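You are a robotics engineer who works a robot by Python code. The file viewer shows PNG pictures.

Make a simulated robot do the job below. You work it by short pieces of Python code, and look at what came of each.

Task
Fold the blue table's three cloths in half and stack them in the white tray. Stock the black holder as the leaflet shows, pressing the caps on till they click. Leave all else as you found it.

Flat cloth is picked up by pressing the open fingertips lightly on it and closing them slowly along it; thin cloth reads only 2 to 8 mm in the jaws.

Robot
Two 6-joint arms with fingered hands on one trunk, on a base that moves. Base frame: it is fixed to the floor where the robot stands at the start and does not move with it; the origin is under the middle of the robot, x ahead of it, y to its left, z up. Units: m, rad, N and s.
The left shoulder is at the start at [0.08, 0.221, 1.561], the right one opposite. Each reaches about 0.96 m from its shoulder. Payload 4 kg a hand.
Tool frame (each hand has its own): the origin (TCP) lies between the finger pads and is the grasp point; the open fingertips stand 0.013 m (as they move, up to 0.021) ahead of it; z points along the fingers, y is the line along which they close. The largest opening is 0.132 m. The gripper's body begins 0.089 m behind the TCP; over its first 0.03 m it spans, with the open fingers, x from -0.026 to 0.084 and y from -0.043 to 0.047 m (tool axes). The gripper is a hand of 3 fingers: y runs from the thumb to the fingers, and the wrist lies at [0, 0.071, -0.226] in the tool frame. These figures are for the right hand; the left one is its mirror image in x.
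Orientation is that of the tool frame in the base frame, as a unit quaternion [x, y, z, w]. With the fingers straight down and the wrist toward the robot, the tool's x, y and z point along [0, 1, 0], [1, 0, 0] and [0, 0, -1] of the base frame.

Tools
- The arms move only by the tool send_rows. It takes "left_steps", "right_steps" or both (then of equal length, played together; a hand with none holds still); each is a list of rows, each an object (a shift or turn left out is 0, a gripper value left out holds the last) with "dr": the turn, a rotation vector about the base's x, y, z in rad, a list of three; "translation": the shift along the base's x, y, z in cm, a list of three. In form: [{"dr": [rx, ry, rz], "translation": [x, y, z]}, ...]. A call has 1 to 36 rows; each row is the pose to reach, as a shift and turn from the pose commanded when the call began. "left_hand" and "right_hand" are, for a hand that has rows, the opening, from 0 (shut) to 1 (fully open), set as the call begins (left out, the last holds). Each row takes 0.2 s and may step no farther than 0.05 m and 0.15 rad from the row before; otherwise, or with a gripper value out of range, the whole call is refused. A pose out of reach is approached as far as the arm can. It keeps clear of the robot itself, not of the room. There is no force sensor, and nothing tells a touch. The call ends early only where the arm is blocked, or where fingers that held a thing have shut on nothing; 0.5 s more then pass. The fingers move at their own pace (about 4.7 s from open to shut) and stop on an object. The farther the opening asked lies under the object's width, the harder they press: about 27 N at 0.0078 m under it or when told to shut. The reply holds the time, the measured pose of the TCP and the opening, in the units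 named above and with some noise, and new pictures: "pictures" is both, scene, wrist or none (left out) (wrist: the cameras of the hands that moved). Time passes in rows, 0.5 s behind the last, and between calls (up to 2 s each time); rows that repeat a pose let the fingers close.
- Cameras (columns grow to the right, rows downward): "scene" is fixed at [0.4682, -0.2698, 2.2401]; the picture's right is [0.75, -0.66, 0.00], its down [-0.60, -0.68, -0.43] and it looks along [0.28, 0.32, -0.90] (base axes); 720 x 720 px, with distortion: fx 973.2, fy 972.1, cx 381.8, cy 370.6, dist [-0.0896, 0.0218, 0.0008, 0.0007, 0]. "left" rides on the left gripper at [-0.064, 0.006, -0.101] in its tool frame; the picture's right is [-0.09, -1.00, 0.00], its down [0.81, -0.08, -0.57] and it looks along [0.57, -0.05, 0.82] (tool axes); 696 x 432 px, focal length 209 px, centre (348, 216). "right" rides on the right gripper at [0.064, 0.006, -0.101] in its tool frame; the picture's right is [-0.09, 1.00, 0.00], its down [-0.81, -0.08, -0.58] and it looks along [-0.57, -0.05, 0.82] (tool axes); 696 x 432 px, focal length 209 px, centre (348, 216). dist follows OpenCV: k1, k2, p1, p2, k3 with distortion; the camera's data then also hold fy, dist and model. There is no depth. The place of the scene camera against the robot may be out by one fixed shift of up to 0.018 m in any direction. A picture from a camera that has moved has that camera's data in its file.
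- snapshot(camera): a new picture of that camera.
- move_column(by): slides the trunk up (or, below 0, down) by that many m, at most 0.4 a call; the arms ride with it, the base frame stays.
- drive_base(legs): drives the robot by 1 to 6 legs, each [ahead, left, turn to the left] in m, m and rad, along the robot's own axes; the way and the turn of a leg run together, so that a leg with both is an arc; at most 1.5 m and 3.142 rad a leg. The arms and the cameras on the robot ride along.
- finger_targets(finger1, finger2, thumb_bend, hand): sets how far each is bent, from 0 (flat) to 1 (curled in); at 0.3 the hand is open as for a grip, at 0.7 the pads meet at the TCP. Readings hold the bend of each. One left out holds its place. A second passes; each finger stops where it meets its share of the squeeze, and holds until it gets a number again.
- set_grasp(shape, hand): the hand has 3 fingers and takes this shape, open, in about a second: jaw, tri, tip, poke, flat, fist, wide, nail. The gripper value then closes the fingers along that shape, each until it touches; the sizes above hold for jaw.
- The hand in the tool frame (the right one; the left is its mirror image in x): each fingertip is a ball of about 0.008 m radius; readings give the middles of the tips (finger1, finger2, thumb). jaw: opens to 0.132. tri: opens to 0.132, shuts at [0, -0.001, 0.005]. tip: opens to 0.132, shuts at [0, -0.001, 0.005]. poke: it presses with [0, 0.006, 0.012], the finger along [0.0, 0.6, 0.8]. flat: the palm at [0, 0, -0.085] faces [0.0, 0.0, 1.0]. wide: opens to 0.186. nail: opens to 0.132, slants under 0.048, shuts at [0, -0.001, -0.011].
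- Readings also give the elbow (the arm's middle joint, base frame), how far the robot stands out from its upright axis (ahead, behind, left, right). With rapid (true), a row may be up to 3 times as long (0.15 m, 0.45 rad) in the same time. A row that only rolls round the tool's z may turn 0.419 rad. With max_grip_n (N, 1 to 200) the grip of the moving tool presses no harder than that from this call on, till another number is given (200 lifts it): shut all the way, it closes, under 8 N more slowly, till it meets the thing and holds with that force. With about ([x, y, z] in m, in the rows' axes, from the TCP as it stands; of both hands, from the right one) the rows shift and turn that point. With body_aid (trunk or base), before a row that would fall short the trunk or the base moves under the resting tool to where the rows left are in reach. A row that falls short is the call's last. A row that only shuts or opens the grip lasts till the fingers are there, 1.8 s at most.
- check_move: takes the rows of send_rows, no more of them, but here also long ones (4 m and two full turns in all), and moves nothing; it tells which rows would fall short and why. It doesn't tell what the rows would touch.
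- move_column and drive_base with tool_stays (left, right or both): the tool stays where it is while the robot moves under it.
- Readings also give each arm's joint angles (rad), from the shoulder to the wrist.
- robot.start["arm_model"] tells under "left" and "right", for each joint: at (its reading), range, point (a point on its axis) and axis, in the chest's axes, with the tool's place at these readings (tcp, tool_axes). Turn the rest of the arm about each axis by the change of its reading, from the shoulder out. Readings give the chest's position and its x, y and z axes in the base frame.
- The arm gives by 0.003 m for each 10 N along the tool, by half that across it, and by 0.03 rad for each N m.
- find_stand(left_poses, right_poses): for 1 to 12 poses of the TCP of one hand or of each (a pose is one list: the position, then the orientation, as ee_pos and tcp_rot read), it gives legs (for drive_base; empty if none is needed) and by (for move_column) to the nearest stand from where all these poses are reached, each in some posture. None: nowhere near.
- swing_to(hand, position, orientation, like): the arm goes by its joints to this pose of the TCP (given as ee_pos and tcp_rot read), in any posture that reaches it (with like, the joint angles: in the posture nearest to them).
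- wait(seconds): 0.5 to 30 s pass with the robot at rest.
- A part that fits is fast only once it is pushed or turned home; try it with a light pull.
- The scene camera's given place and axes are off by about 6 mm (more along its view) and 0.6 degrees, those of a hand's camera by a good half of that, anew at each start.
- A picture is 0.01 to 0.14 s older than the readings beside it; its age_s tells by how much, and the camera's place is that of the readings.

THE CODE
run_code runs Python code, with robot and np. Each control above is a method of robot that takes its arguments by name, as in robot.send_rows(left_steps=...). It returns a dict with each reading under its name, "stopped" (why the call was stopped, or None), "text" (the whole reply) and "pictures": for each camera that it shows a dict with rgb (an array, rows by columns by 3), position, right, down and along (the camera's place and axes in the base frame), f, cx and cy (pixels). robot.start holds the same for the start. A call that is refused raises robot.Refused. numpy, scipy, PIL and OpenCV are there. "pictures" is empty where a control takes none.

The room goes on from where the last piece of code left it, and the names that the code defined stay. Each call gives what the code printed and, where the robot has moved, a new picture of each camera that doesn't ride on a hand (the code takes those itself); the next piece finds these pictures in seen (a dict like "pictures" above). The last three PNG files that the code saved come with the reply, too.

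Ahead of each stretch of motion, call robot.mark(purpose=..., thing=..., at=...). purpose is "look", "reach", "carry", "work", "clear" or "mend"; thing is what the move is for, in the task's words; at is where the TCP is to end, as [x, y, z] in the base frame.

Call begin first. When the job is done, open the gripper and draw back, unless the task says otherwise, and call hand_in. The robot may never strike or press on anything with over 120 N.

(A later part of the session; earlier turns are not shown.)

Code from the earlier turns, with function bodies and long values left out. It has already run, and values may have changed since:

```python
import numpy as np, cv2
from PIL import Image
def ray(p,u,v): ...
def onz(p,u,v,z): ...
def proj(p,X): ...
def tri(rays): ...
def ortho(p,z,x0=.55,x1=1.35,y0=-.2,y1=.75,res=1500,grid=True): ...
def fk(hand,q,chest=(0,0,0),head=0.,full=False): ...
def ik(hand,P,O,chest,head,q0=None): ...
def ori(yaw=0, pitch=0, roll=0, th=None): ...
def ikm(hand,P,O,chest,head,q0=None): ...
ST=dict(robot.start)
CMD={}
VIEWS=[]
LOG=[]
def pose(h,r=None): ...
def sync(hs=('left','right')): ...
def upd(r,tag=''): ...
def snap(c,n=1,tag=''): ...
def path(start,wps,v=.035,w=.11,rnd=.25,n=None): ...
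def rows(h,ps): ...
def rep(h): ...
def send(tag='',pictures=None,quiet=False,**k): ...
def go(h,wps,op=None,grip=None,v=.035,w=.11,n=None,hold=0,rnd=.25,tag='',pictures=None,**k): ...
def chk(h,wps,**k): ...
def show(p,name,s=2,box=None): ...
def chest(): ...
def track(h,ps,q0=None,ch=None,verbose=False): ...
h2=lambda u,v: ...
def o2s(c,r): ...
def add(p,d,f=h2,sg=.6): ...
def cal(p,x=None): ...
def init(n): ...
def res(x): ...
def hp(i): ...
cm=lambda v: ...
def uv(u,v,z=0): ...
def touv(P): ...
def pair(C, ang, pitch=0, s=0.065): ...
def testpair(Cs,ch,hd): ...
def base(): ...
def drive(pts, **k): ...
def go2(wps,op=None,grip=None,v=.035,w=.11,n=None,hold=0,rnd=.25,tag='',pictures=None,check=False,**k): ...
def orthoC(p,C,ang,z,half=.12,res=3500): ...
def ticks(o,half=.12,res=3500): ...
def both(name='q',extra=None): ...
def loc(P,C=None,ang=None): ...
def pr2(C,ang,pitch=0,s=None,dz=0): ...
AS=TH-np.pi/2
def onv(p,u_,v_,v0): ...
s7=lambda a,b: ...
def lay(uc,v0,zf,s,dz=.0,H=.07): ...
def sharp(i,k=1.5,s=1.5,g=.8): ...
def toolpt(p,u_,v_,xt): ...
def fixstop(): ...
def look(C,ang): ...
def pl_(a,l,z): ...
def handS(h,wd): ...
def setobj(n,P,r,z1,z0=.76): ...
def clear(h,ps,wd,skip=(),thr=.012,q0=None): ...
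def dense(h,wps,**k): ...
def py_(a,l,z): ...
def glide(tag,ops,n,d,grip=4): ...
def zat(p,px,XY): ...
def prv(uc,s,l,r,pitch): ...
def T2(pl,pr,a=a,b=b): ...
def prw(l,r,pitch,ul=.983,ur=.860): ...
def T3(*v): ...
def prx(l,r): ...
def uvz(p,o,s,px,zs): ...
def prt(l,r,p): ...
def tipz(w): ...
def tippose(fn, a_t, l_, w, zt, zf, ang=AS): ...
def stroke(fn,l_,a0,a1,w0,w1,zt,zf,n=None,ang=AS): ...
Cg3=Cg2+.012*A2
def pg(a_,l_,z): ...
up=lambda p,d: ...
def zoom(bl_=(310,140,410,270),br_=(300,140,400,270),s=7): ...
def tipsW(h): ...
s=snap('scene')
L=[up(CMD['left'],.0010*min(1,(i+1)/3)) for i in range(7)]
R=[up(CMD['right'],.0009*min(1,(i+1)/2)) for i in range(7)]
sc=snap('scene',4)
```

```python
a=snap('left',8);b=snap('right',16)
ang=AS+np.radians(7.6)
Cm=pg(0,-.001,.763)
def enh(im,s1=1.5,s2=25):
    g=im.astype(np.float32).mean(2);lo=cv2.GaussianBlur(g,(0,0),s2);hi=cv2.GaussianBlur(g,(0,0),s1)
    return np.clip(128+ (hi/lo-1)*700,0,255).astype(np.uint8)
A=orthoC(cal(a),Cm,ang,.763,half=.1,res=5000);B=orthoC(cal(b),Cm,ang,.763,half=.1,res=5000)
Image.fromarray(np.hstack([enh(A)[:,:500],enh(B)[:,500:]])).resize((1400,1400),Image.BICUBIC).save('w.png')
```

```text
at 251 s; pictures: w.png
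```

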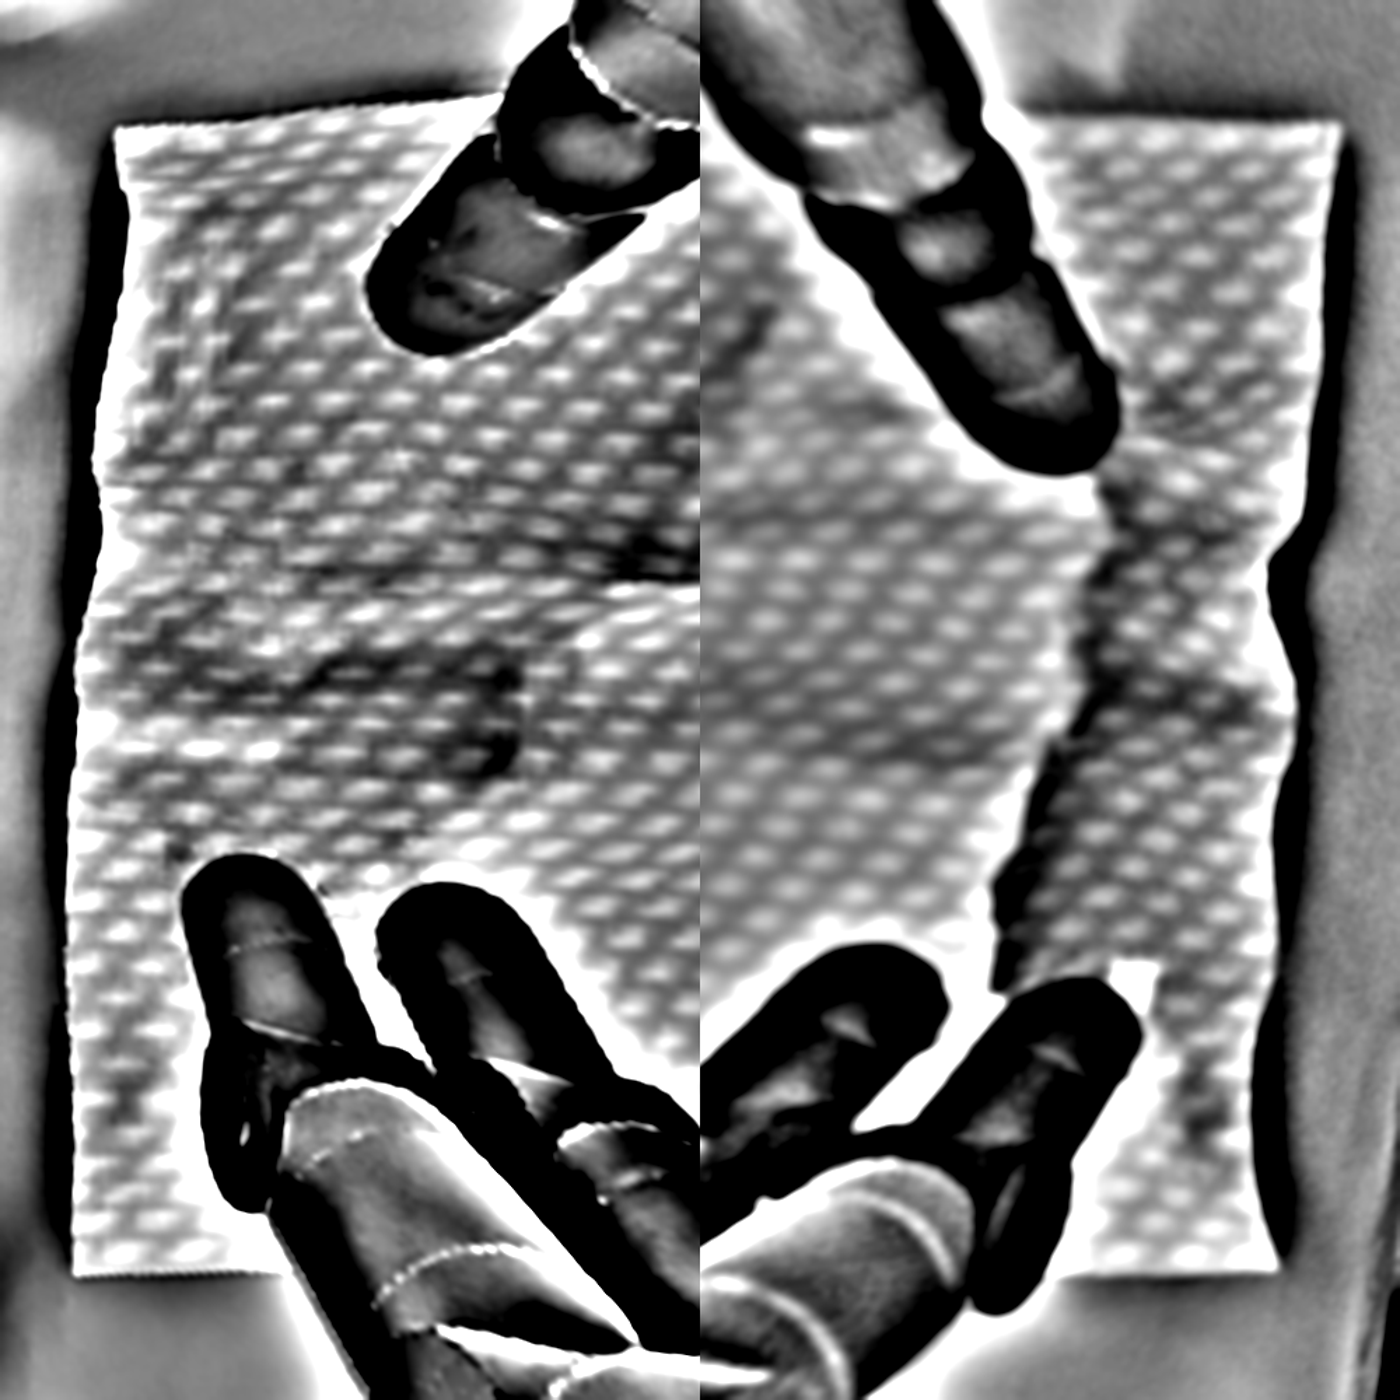

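```python
for i in range(len(VIEWS)-60,len(VIEWS)):
    p=VIEWS[i]
    if p['cam']!='scene':
        print(i,p['cam'],p['tag'],loc(p['tool'][0],Cg3,AS),round(p['tool'][0][2],4),np.round(p['tips'][:,1],4))
print([ (l[0],l[1]['clock']) for l in LOG[-25:]])
```

```text
159 right  [-0.2784  0.1695] 0.7906 [ 0.0205  0.0199 -0.0209]
161 left  [-0.2798  0.294 ] 0.7896 [ 0.02    0.0201 -0.0211]
162 right  [-0.2595  0.1705] 0.7815 [ 0.009   0.0079 -0.0082]
163 left  [-0.2798  0.294 ] 0.7896 [ 0.02    0.0201 -0.0211]
164 right  [-0.2784  0.1703] 0.7811 [ 0.0283  0.0279 -0.0291]
166 left  [-0.2787  0.289 ] 0.7849 [ 0.0031  0.0039 -0.0076]
167 right  [-0.2658  0.1682] 0.7896 [ 0.0045  0.0034 -0.0069]
168 left  [-0.2527  0.2955] 0.8763 [ 0.0031  0.0031 -0.0073]
169 right  [-0.2525  0.1735] 0.8769 [ 0.0045  0.0042 -0.0069]
171 left  [-0.3064  0.2958] 0.8054 [ 0.0031  0.0031 -0.0073]
172 right  [-0.2981  0.174 ] 0.8002 [ 0.0045  0.0042 -0.0069]
174 left  [-0.1267  0.0603] 0.8847 [ 0.0031  0.0031 -0.0073]
175 right  [-0.1263 -0.0618] 0.8712 [ 0.0045  0.0032 -0.0069]
176 left  [-0.0052  0.0597] 0.798 [ 0.0031  0.0031 -0.0073]
177 right  [-0.0174 -0.0606] 0.7972 [ 0.0045  0.0036 -0.0069]
178 left  [-0.0052  0.0597] 0.798 [ 0.0031  0.0031 -0.0073]
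179 right  [-0.0174 -0.0606] 0.7972 [ 0.0045  0.0036 -0.0069]
181 left  [-0.0243  0.0593] 0.7834 [ 0.0031  0.0031 -0.0073]
182 right  [-0.0321 -0.0607] 0.7835 [ 0.0045  0.0029 -0.0069]
183 left  [-0.0243  0.0593] 0.7834 [ 0.0031  0.0031 -0.0073]
184 right  [-0.0321 -0.0607] 0.7835 [ 0.0045  0.0029 -0.0069]
186 left  [-0.0022  0.0595] 0.7956 [ 0.0304  0.0301 -0.0312]
187 right  [-0.0116 -0.0608] 0.7959 [ 0.0303  0.0293 -0.0308]
188 left  [-0.0076  0.1118] 0.8198 [ 0.0304  0.0301 -0.0312]
189 right  [-0.0035 -0.0151] 0.7755 [ 0.0231  0.0236 -0.0254]
190 left  [-0.0072  0.1114] 0.8196 [ 0.0304  0.0301 -0.0312]
191 right  [ 0.0223 -0.0145] 0.7786 [ 0.045   0.0453 -0.0461]
192 left  [-0.0074  0.1115] 0.8197 [ 0.0304  0.0301 -0.0312]
193 right  [ 0.0035 -0.0151] 0.7736 [ 0.074   0.0733 -0.075 ]
194 left  [0.0257 0.0571] 0.7751 [ 0.0363  0.0369 -0.0373]
195 right  [ 0.0255 -0.0554] 0.775 [ 0.0519  0.053  -0.0532]
196 left  [0.0199 0.0574] 0.7743 [ 0.0545  0.059  -0.0561]
197 right  [ 0.0196 -0.0559] 0.7739 [ 0.0631  0.061  -0.0563]
198 left  [0.014  0.0574] 0.7727 [ 0.0728  0.0738 -0.0762]
199 right  [ 0.0158 -0.056 ] 0.7737 [ 0.0743  0.0737 -0.0762]
200 left  [0.0248 0.0606] 0.7746 [ 0.0225  0.0242 -0.0252]
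201 right  [ 0.0143 -0.0618] 0.7752 [ 0.0239  0.0234 -0.0244]
202 left  [0.028  0.0602] 0.7722 [ 0.0069  0.0119 -0.005 ]
203 right  [ 0.0208 -0.0615] 0.7723 [ 0.0097  0.0095 -0.0047]
204 left  [0.028  0.0602] 0.7722 [ 0.0069  0.0119 -0.005 ]
205 right  [ 0.0208 -0.0615] 0.7723 [ 0.0097  0.0095 -0.0047]
207 left  [0.0074 0.0599] 0.7749 [ 0.0296  0.0296 -0.0296]
208 right  [ 0.0005 -0.0615] 0.7737 [ 0.0139  0.0123 -0.0168]
209 left  [0.0074 0.0599] 0.7749 [ 0.0296  0.0296 -0.0296]
210 right  [ 0.0005 -0.0615] 0.7737 [ 0.0139  0.0123 -0.0168]
212 left  [0.0052 0.06  ] 0.775 [ 0.0379  0.0372 -0.0378]
213 right  [ 0.0003 -0.0615] 0.7754 [ 0.0384  0.0372 -0.0362]
214 left  [0.0058 0.0604] 0.7952 [ 0.0379  0.0372 -0.0378]
215 right  [ 0.0004 -0.0617] 0.794 [ 0.0362  0.0354 -0.0362]
217 left  [0.0058 0.0604] 0.7952 [ 0.0379  0.0372 -0.0378]
218 right  [ 0.0004 -0.0617] 0.794 [ 0.0362  0.0354 -0.0362]
[('gm13', 193.2), ('gb1', 195.2), ('drive', 197.2), ('gb2', 201.1), ('gb3', 204.8), ('gb4', 208.3), ('gb5', 209.6), ('gb6', 211.8), ('gb7', 215.4), ('gb8', 217.6), ('col', 219.1), ('gb8', 219.9), ('gb9', 222.0), ('gb10', 223.2), ('gb11', 225.8), ('gb12', 227.3), ('gb13', 229.9), ('gb14', 232.1), ('gb15', 234.7), ('gb16', 235.7), ('gb17', 241.8), ('gb18', 243.4), ('gb19', 246.2), ('spread more', 249.5), ('lift off', 250.7)]
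at 251 s; pictures: none, as the robot has not moved
```

```python
def crop(i,box,s): 
    p=VIEWS[i];return np.array(Image.fromarray(sharp(p['rgb'],1.2,1.3,.6)).crop(box).resize(((box[2]-box[0])*s,(box[3]-box[1])*s),Image.BICUBIC))
bx=(190,120,530,345)
Image.fromarray(np.vstack([np.hstack([crop(200,bx,3),crop(201,bx,3)]),np.hstack([crop(204,bx,3),crop(205,bx,3)])])).save('w.png')
Image.fromarray(np.vstack([np.hstack([ticks(orthoC(cal(VIEWS[i]),Cg3,AS,.763)) for i in(200,201)]),np.hstack([ticks(orthoC(cal(VIEWS[i]),Cg3,AS,.763)) for i in(204,205)])])).save('w2.png')
```

```text
at 251 s; pictures: w2.png
```

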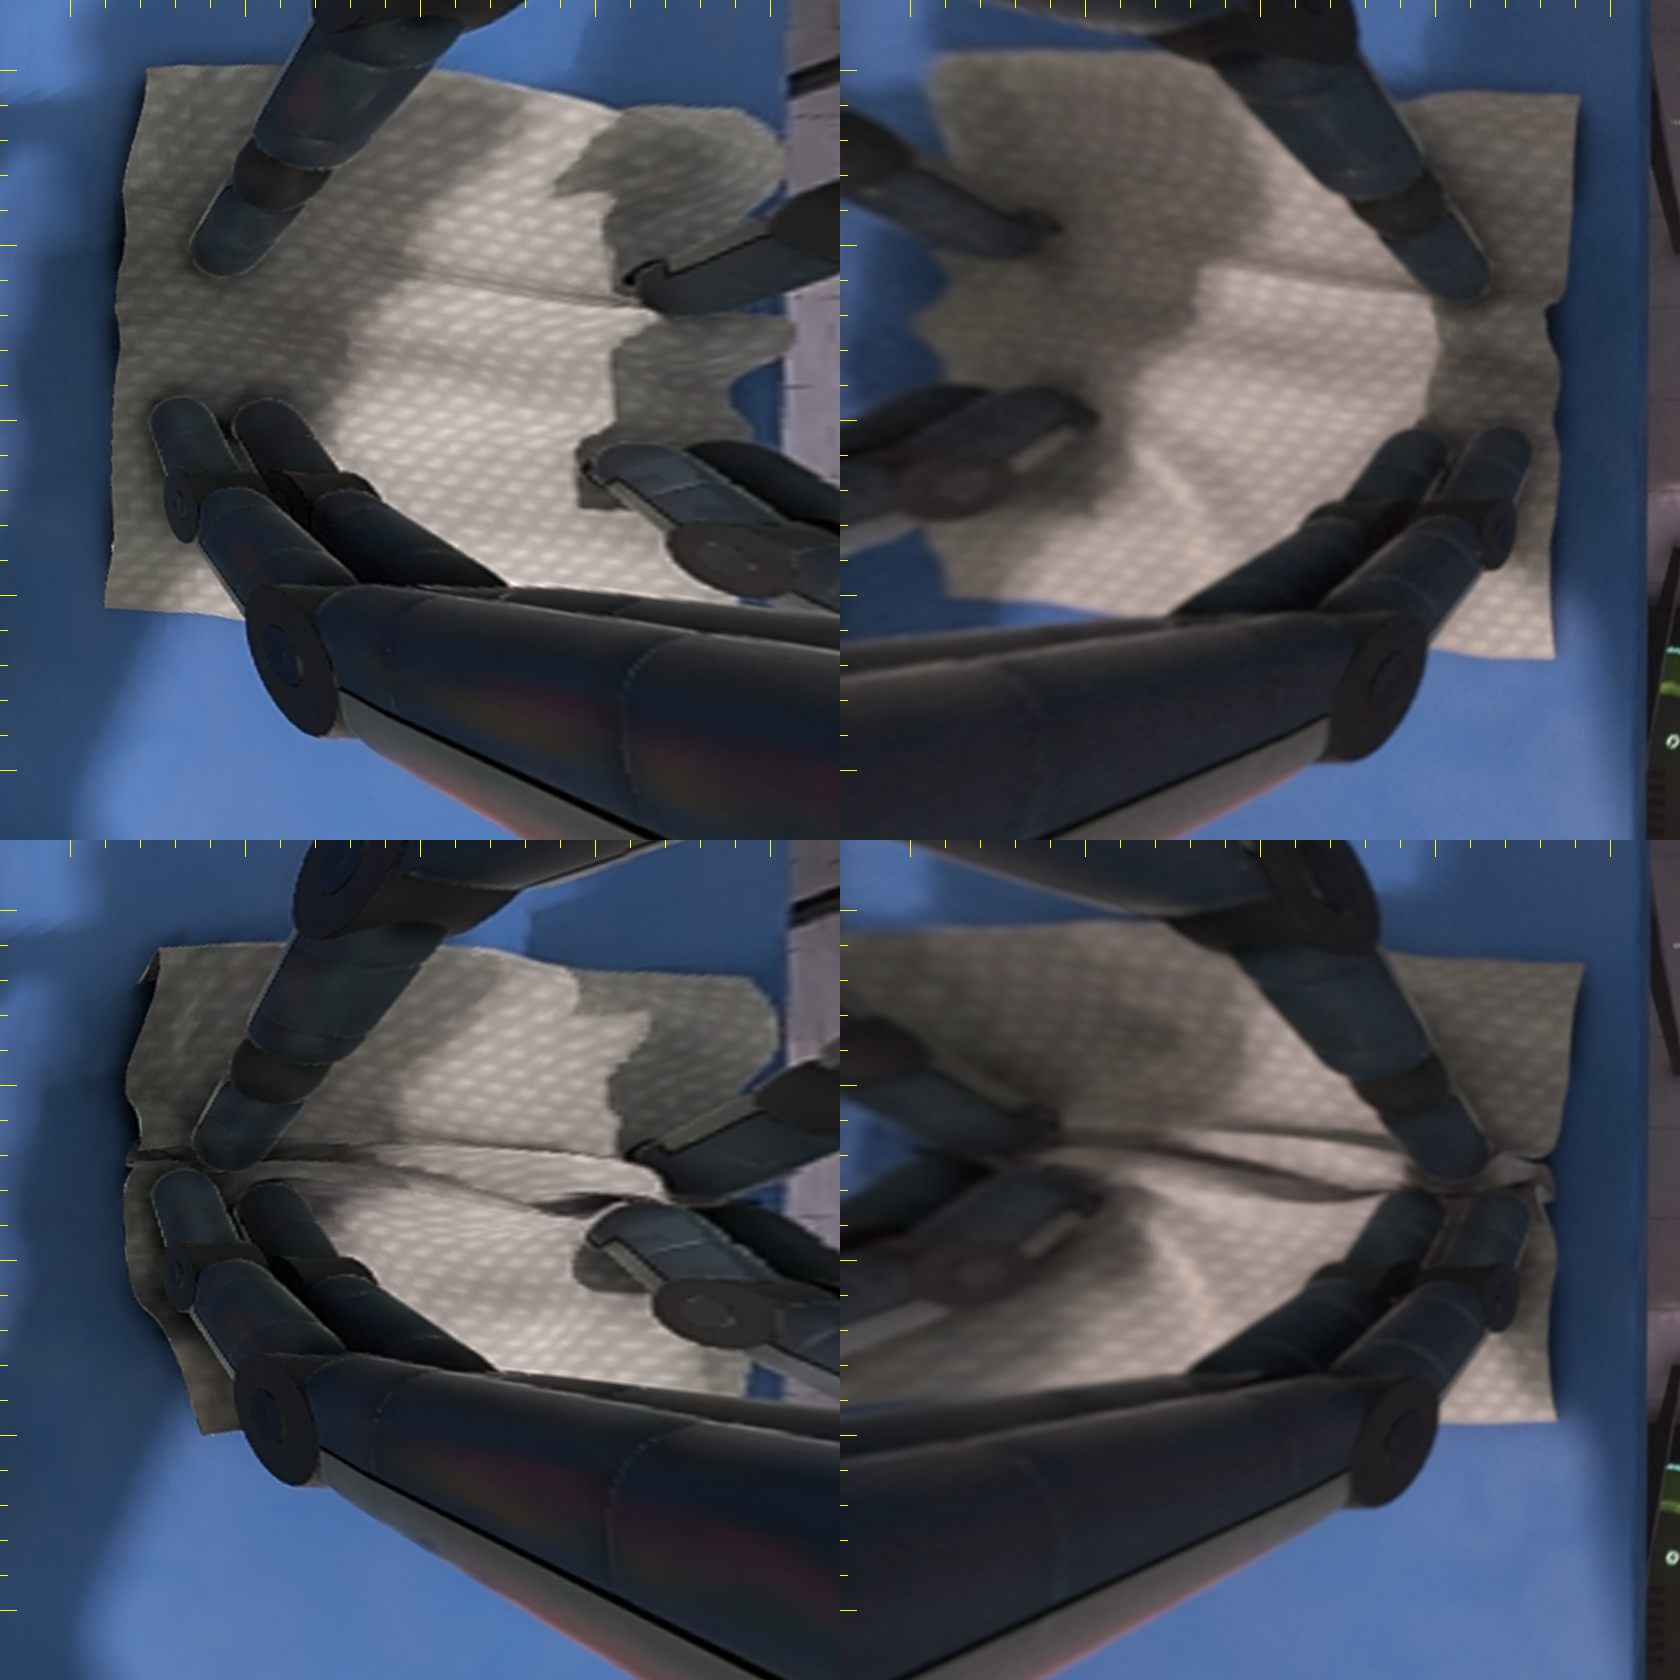

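```python
for tag,l in LOG:
    if 'left_ee_pos' in l and (l['left_ee_pos'][2]<.78 or l['right_ee_pos'][2]<.78):
        print(tag,l['clock'],'L',touv(l['left_ee_pos']).round(3),l['left_ee_pos'][2],l['left_width'],'R',touv(l['right_ee_pos']).round(3),l['right_ee_pos'][2],l['right_width'])
```

```text
pink_near 14.0 L [0.699 0.513] 0.7786 0.0492 R [ 0.735 -0.231] 1.0214 0.132
pink_touch 15.0 L [0.698 0.513] 0.7751 0.0496 R [ 0.735 -0.231] 1.0214 0.132
pink_close 18.5 L [0.698 0.514] 0.7754 0.0 R [ 0.735 -0.231] 1.0216 0.132
open 23.0 L [0.699 0.513] 0.7796 0.0892 R [ 0.735 -0.231] 1.0214 0.132
touch 24.0 L [0.698 0.512] 0.7744 0.0888 R [ 0.735 -0.231] 1.0214 0.132
half 26.1 L [0.699 0.511] 0.7752 0.052 R [ 0.735 -0.231] 1.0213 0.132
smooth 27.3 L [0.699 0.512] 0.7742 0.0932 R [ 0.735 -0.231] 1.0215 0.132
green_near 37.0 L [0.695 0.15 ] 0.7794 0.068 R [0.692 0.019] 0.7792 0.0676
green_touch 37.8 L [0.695 0.151] 0.7744 0.068 R [0.692 0.019] 0.7748 0.0676
green_half 39.2 L [0.695 0.151] 0.7743 0.0408 R [0.692 0.02 ] 0.7749 0.0416
green_l 40.6 L [0.695 0.151] 0.7739 0.0228 R [0.692 0.02 ] 0.7751 0.044
green_r 42.1 L [0.696 0.151] 0.7748 0.0208 R [0.688 0.02 ] 0.7747 0.0372
green_r 42.9 L [0.695 0.151] 0.7748 0.0208 R [0.684 0.02 ] 0.7752 0.0344
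rlift 44.0 L [0.695 0.151] 0.7748 0.0208 R [0.692 0.021] 0.7987 0.0356
lshut 46.1 L [0.688 0.151] 0.7739 0.008 R [0.692 0.021] 0.7988 0.0588
rtouch 48.5 L [0.688 0.148] 0.804 0.0076 R [0.687 0.027] 0.7748 0.0656
rhalf 49.7 L [0.688 0.148] 0.804 0.0076 R [0.687 0.027] 0.7743 0.0288
rshut 52.5 L [0.68  0.152] 0.7828 0.0076 R [0.687 0.027] 0.774 0.0024
lopen 55.7 L [0.681 0.152] 0.7864 0.074 R [0.687 0.027] 0.7739 0.0024
lnarrow 57.5 L [0.678 0.149] 0.7835 0.0284 R [0.687 0.027] 0.7739 0.0024
ltouch 58.3 L [0.678 0.149] 0.7747 0.0288 R [0.687 0.027] 0.7739 0.0024
lshut 60.6 L [0.678 0.149] 0.7749 0.0 R [0.687 0.027] 0.774 0.0024
pink2_near 83.2 L [0.759 0.524] 0.7798 0.0688 R [0.633 0.527] 0.7806 0.07
pink2_touch 84.2 L [0.759 0.525] 0.7743 0.0688 R [0.633 0.528] 0.7749 0.07
pink2_half 85.3 L [0.759 0.525] 0.7744 0.0424 R [0.633 0.528] 0.7738 0.0244
p_ropen 87.5 L [0.76  0.525] 0.7745 0.0476 R [0.633 0.528] 0.7736 0.0392
p_l2 91.8 L [0.758 0.516] 0.7744 0.0632 R [0.632 0.528] 0.7913 0.0552
p_l3 93.3 L [0.758 0.516] 0.7734 0.0156 R [0.632 0.528] 0.7913 0.0552
p_lshut 94.4 L [0.758 0.516] 0.7734 0.008 R [0.632 0.528] 0.7913 0.0552
p_rpin 97.6 L [0.752 0.52 ] 0.8173 0.0076 R [0.648 0.529] 0.7751 0.0612
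p_low1 99.4 L [0.755 0.522] 0.7998 0.0076 R [0.64  0.529] 0.7747 0.0612
p_sweep 101.7 L [0.753 0.475] 0.7972 0.0076 R [0.637 0.485] 0.7749 0.0612
p_down 103.3 L [0.757 0.463] 0.7759 0.0076 R [0.637 0.484] 0.7753 0.0612
p_spread 105.5 L [0.757 0.489] 0.7755 0.0552 R [0.635 0.502] 0.7768 0.0612
gray_touch 112.2 L [0.763 0.299] 0.7747 0.0472 R [0.626 0.303] 0.775 0.048
gray_close 115.3 L [0.764 0.3  ] 0.7741 0.0048 R [0.626 0.303] 0.7753 0.0
gray_reset 117.9 L [0.764 0.312] 0.7789 0.0264 R [0.626 0.315] 0.7788 0.0284
gray_touch2 118.8 L [0.763 0.312] 0.7765 0.0292 R [0.627 0.315] 0.7751 0.0288
gray_touch3 121.0 L [0.764 0.308] 0.775 0.0376 R [0.626 0.309] 0.7751 0.0424
gray_g1 122.4 L [0.765 0.318] 0.7741 0.0188 R [0.627 0.319] 0.7745 0.0232
gray_g2 124.2 L [0.764 0.326] 0.7742 0.0056 R [0.627 0.329] 0.7744 0.0144
gray_g3 126.1 L [0.765 0.326] 0.7741 0.0044 R [0.627 0.33 ] 0.7756 0.0
gray_r2 129.2 L [0.765 0.326] 0.8024 0.0044 R [0.637 0.315] 0.7759 0.0396
gray_r3 131.0 L [0.765 0.326] 0.8024 0.0044 R [0.637 0.315] 0.7757 0.0188
gray_spread 132.8 L [0.765 0.326] 0.8024 0.0044 R [0.643 0.296] 0.7751 0.0552
gray_s1 134.5 L [0.765 0.327] 0.8025 0.0044 R [0.639 0.315] 0.7755 0.0392
gray_spread2 136.4 L [0.765 0.326] 0.8025 0.0044 R [0.643 0.296] 0.7748 0.072
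gray_s2 139.4 L [0.765 0.327] 0.8026 0.0044 R [0.639 0.313] 0.7751 0.0356
gray_r4 141.1 L [0.765 0.326] 0.8024 0.004 R [0.639 0.314] 0.7738 0.0208
gray_r5 142.9 L [0.765 0.327] 0.8025 0.004 R [0.639 0.308] 0.7739 0.0192
gray_r6 144.9 L [0.765 0.326] 0.8024 0.004 R [0.639 0.304] 0.7738 0.0056
gb7 215.4 L [0.804 0.301] 0.8198 0.044 R [0.677 0.296] 0.7755 0.03
gb8 219.9 L [0.803 0.301] 0.8201 0.044 R [0.677 0.293] 0.7786 0.03
gb9 222.0 L [0.803 0.3  ] 0.8196 0.044 R [0.678 0.271] 0.7786 0.0736
gb10 223.2 L [0.804 0.3  ] 0.8197 0.044 R [0.677 0.272] 0.7745 0.0716
gb11 225.8 L [0.804 0.3  ] 0.8197 0.044 R [0.677 0.29 ] 0.7736 0.13
gb13 229.9 L [0.749 0.267] 0.7751 0.056 R [0.637 0.268] 0.775 0.088
gb14 232.1 L [0.749 0.273] 0.7743 0.0944 R [0.636 0.273] 0.7739 0.0996
gb15 234.7 L [0.749 0.279] 0.7727 0.1308 R [0.636 0.277] 0.7737 0.1316
gb17 241.8 L [0.753 0.268] 0.7746 0.032 R [0.63  0.279] 0.7752 0.0316
gb18 243.4 L [0.752 0.265] 0.7722 0.0112 R [0.63  0.272] 0.7723 0.012
gb19 246.2 L [0.752 0.286] 0.7749 0.0428 R [0.63  0.292] 0.7737 0.0196
spread more 249.5 L [0.752 0.288] 0.775 0.0576 R [0.63  0.293] 0.7754 0.0564
at 251 s; pictures: none, as the robot has not moved
```

```python
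def enh2(p,box,s,k=650,s2=5):
    im=np.array(Image.fromarray(p['rgb']).crop(box).resize(((box[2]-box[0])*s,(box[3]-box[1])*s),Image.BICUBIC)).astype(np.float32)
    g=im[...,0]
    m=(im[...,2]-im[...,0]<14).astype(np.float32)
    lo=cv2.GaussianBlur(g*m,(0,0),s2*s*.6)/(cv2.GaussianBlur(m,(0,0),s2*s*.6)+1e-4);hi=cv2.GaussianBlur(g,(0,0),s*.3)
    o=np.clip(128+(hi/lo-1)*k,0,255)*m
    return o.astype(np.uint8)
bx=(190,120,480,220)
Image.fromarray(np.vstack([enh2(VIEWS[i],bx,6) for i in (201,210,218)])).save('w.png')
bx=(170,125,490,205)
Image.fromarray(np.vstack([enh2(VIEWS[i],bx,6) for i in (200,209,217)])).save('w2.png')
```

```text
code138:7: RuntimeWarning: divide by zero encountered in divide
  o=np.clip(128+(hi/lo-1)*k,0,255)*m
at 251 s; pictures: w.png, w2.png
```

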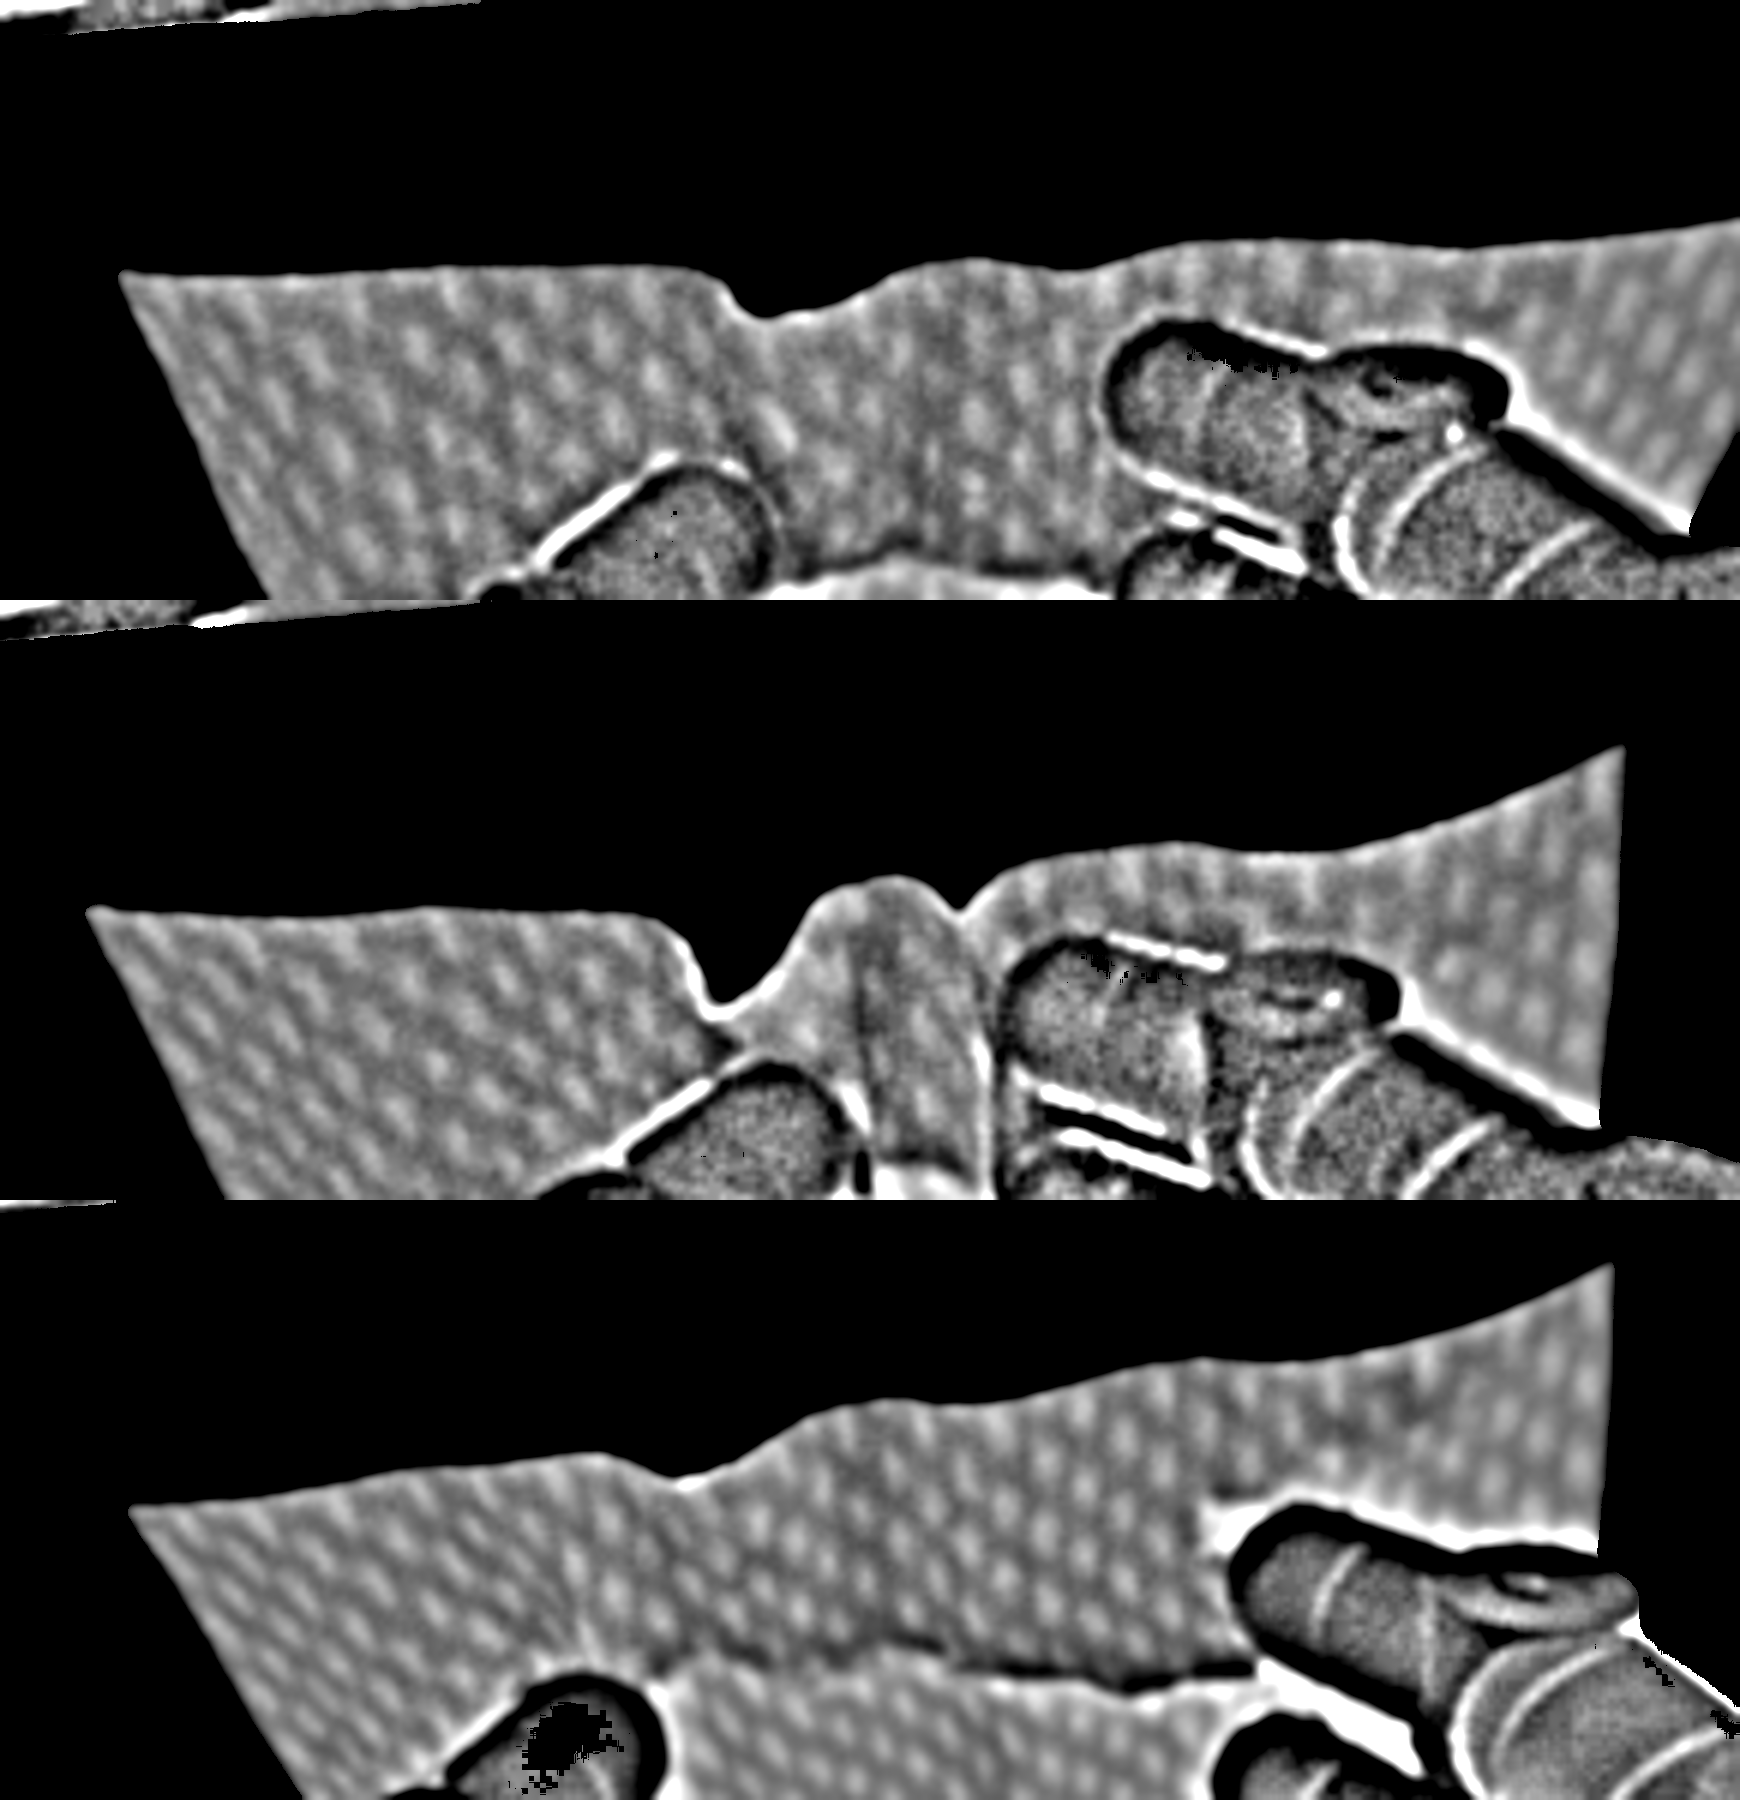

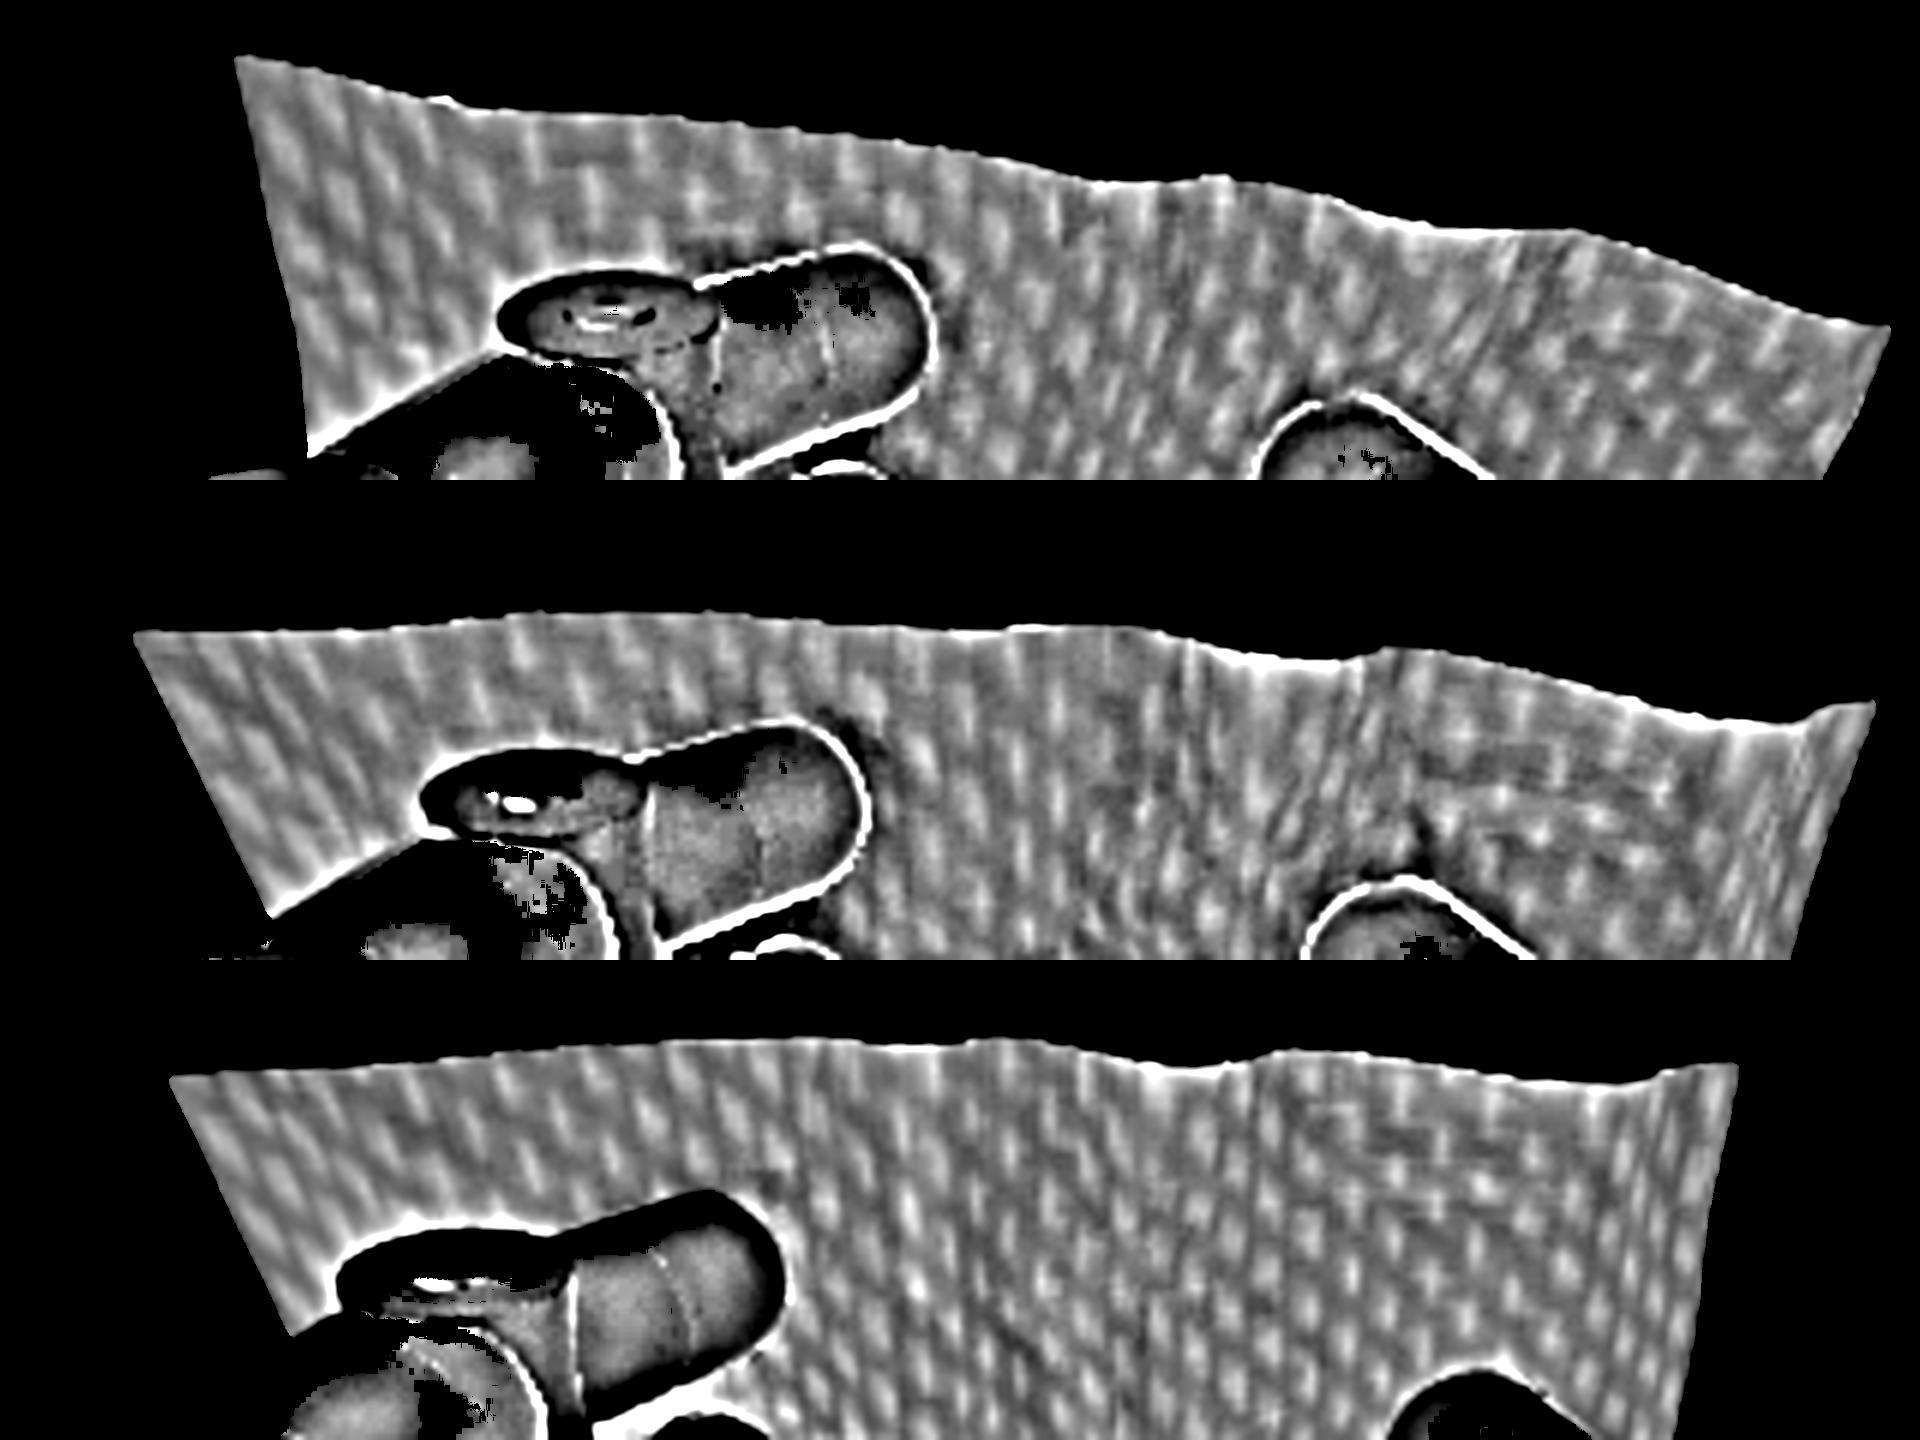

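```python
angG=AS+np.radians(7.6)
AGd=np.array([np.cos(angG),np.sin(angG),0]);LGd=np.array([-np.sin(angG),np.cos(angG),0])
def pm(a_,l_,z): return np.array([Cm[0],Cm[1],z])+a_*AGd+l_*LGd
def cpose(C,w,zt,zf,ang):
    # pose with the middle between the tips over C
    f,t=tipz(w);sp=w+.0165
    pit=-np.degrees(np.arcsin((zf-zt+(f-t))/sp));O=ori(180,pit,0,ang)
    m=np.array([0,0,(f+t)/2]);return np.array([C[0],C[1],(zt+zf)/2])-O@m,O
for d in (0,2,3,4,7.6):
    p=cpose(pm(.002,-.058,0),.018,.7693,.767,AS+np.radians(d))
    print(d,p[0],p[1][:,2].round(3));track('right',[p,up(p,.02),up(p,.1)],verbose=True)
p=cpose(pm(.002,.061,0),.018,.7689,.7666,angG);track('left',[p,up(p,.02),up(p,.1)],verbose=True)
```

```text
0 [0.6638 0.2035 0.7715] [-0.002 -0.019 -1.   ]
[0. 0. 0.] [0.12 0.1  0.06]
right n 3 max err 0.0000 min margin 0.06 last q [-0.19  0.47  1.33 -0.14 -1.09 -2.94] max dq 0.23
2 [0.6638 0.2035 0.7715] [-0.002 -0.019 -1.   ]
[0. 0. 0.] [0.06 0.05 0.02]
right n 3 max err 0.0000 min margin 0.02 last q [-0.18  0.47  1.33 -0.11 -1.09 -2.98] max dq 0.23
3 [0.6638 0.2035 0.7715] [-0.001 -0.019 -1.   ]
[0. 0. 0.] [0.03 0.02 0.  ]
right n 3 max err 0.0005 min margin 0.00 last q [-0.18  0.46  1.34 -0.09 -1.09 -3.  ] max dq 0.23
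4 [0.6638 0.2035 0.7715] [-0.001 -0.019 -1.   ]
[0.    0.    0.004] [0.01 0.   0.  ]
right n 3 max err 0.0038 min margin 0.00 last q [-0.18  0.46  1.34 -0.1  -1.09 -3.  ] max dq 0.23
7.6 [0.6637 0.2035 0.7715] [ 0.    -0.019 -1.   ]
[0.01  0.011 0.016] [0. 0. 0.]
right n 3 max err 0.0155 min margin 0.00 last q [-0.19  0.46  1.34 -0.11 -1.08 -3.  ] max dq 0.23
[0. 0. 0.] [0.63 0.58 0.47]
left n 3 max err 0.0000 min margin 0.47 last q [-0.42  0.54  1.21 -0.39 -1.14 -2.53] max dq 0.26
at 251 s; pictures: none, as the robot has not moved
```

```python
aR=AS+np.radians(1.5)
def gp(w,dz=0,da=0): return {'left':cpose(pm(.002+da,.061,0),w,.7689+dz,.7668+dz,angG),'right':cpose(pm(.002+da,-.058,0),w,.7693+dz,.7672+dz,aR)}
g=gp(.018)
robot.mark(purpose='reach',thing='grey cloth',at=[float(x) for x in g['right'][0]])
r=go2([gp(.018,.018),gp(.018,.012)],op=.018/.132,grip=200,n=8,tag='g narrow')
fixstop()
a,b=look(Cm,angG)
```

```text
left t=252.8 P [0.7821 0.2046 0.7831] err mm [-0.6 -0.  -0.1] rot [ 0.007 -0.002  0.   ] w 0.0172 q [-0.43  0.56  0.93 -0.45 -0.92 -2.41] stop None
right t=252.8 P [0.6639 0.2015 0.7831] err mm [ 0.1 -2.  -0.5] rot [ 0.007 -0.001 -0.001] w 0.0188 q [-0.18  0.47  1.08 -0.13 -0.85 -2.94] stop None
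left [0.002  0.0604] 0.7831 0.0172 [ 0.0171  0.0165 -0.018 ]
right [ 0.0039 -0.0579] 0.7831 0.0188 [ 0.0169  0.0174 -0.0174]
at 253 s; pictures: scene, q.png, cmp2.png
```

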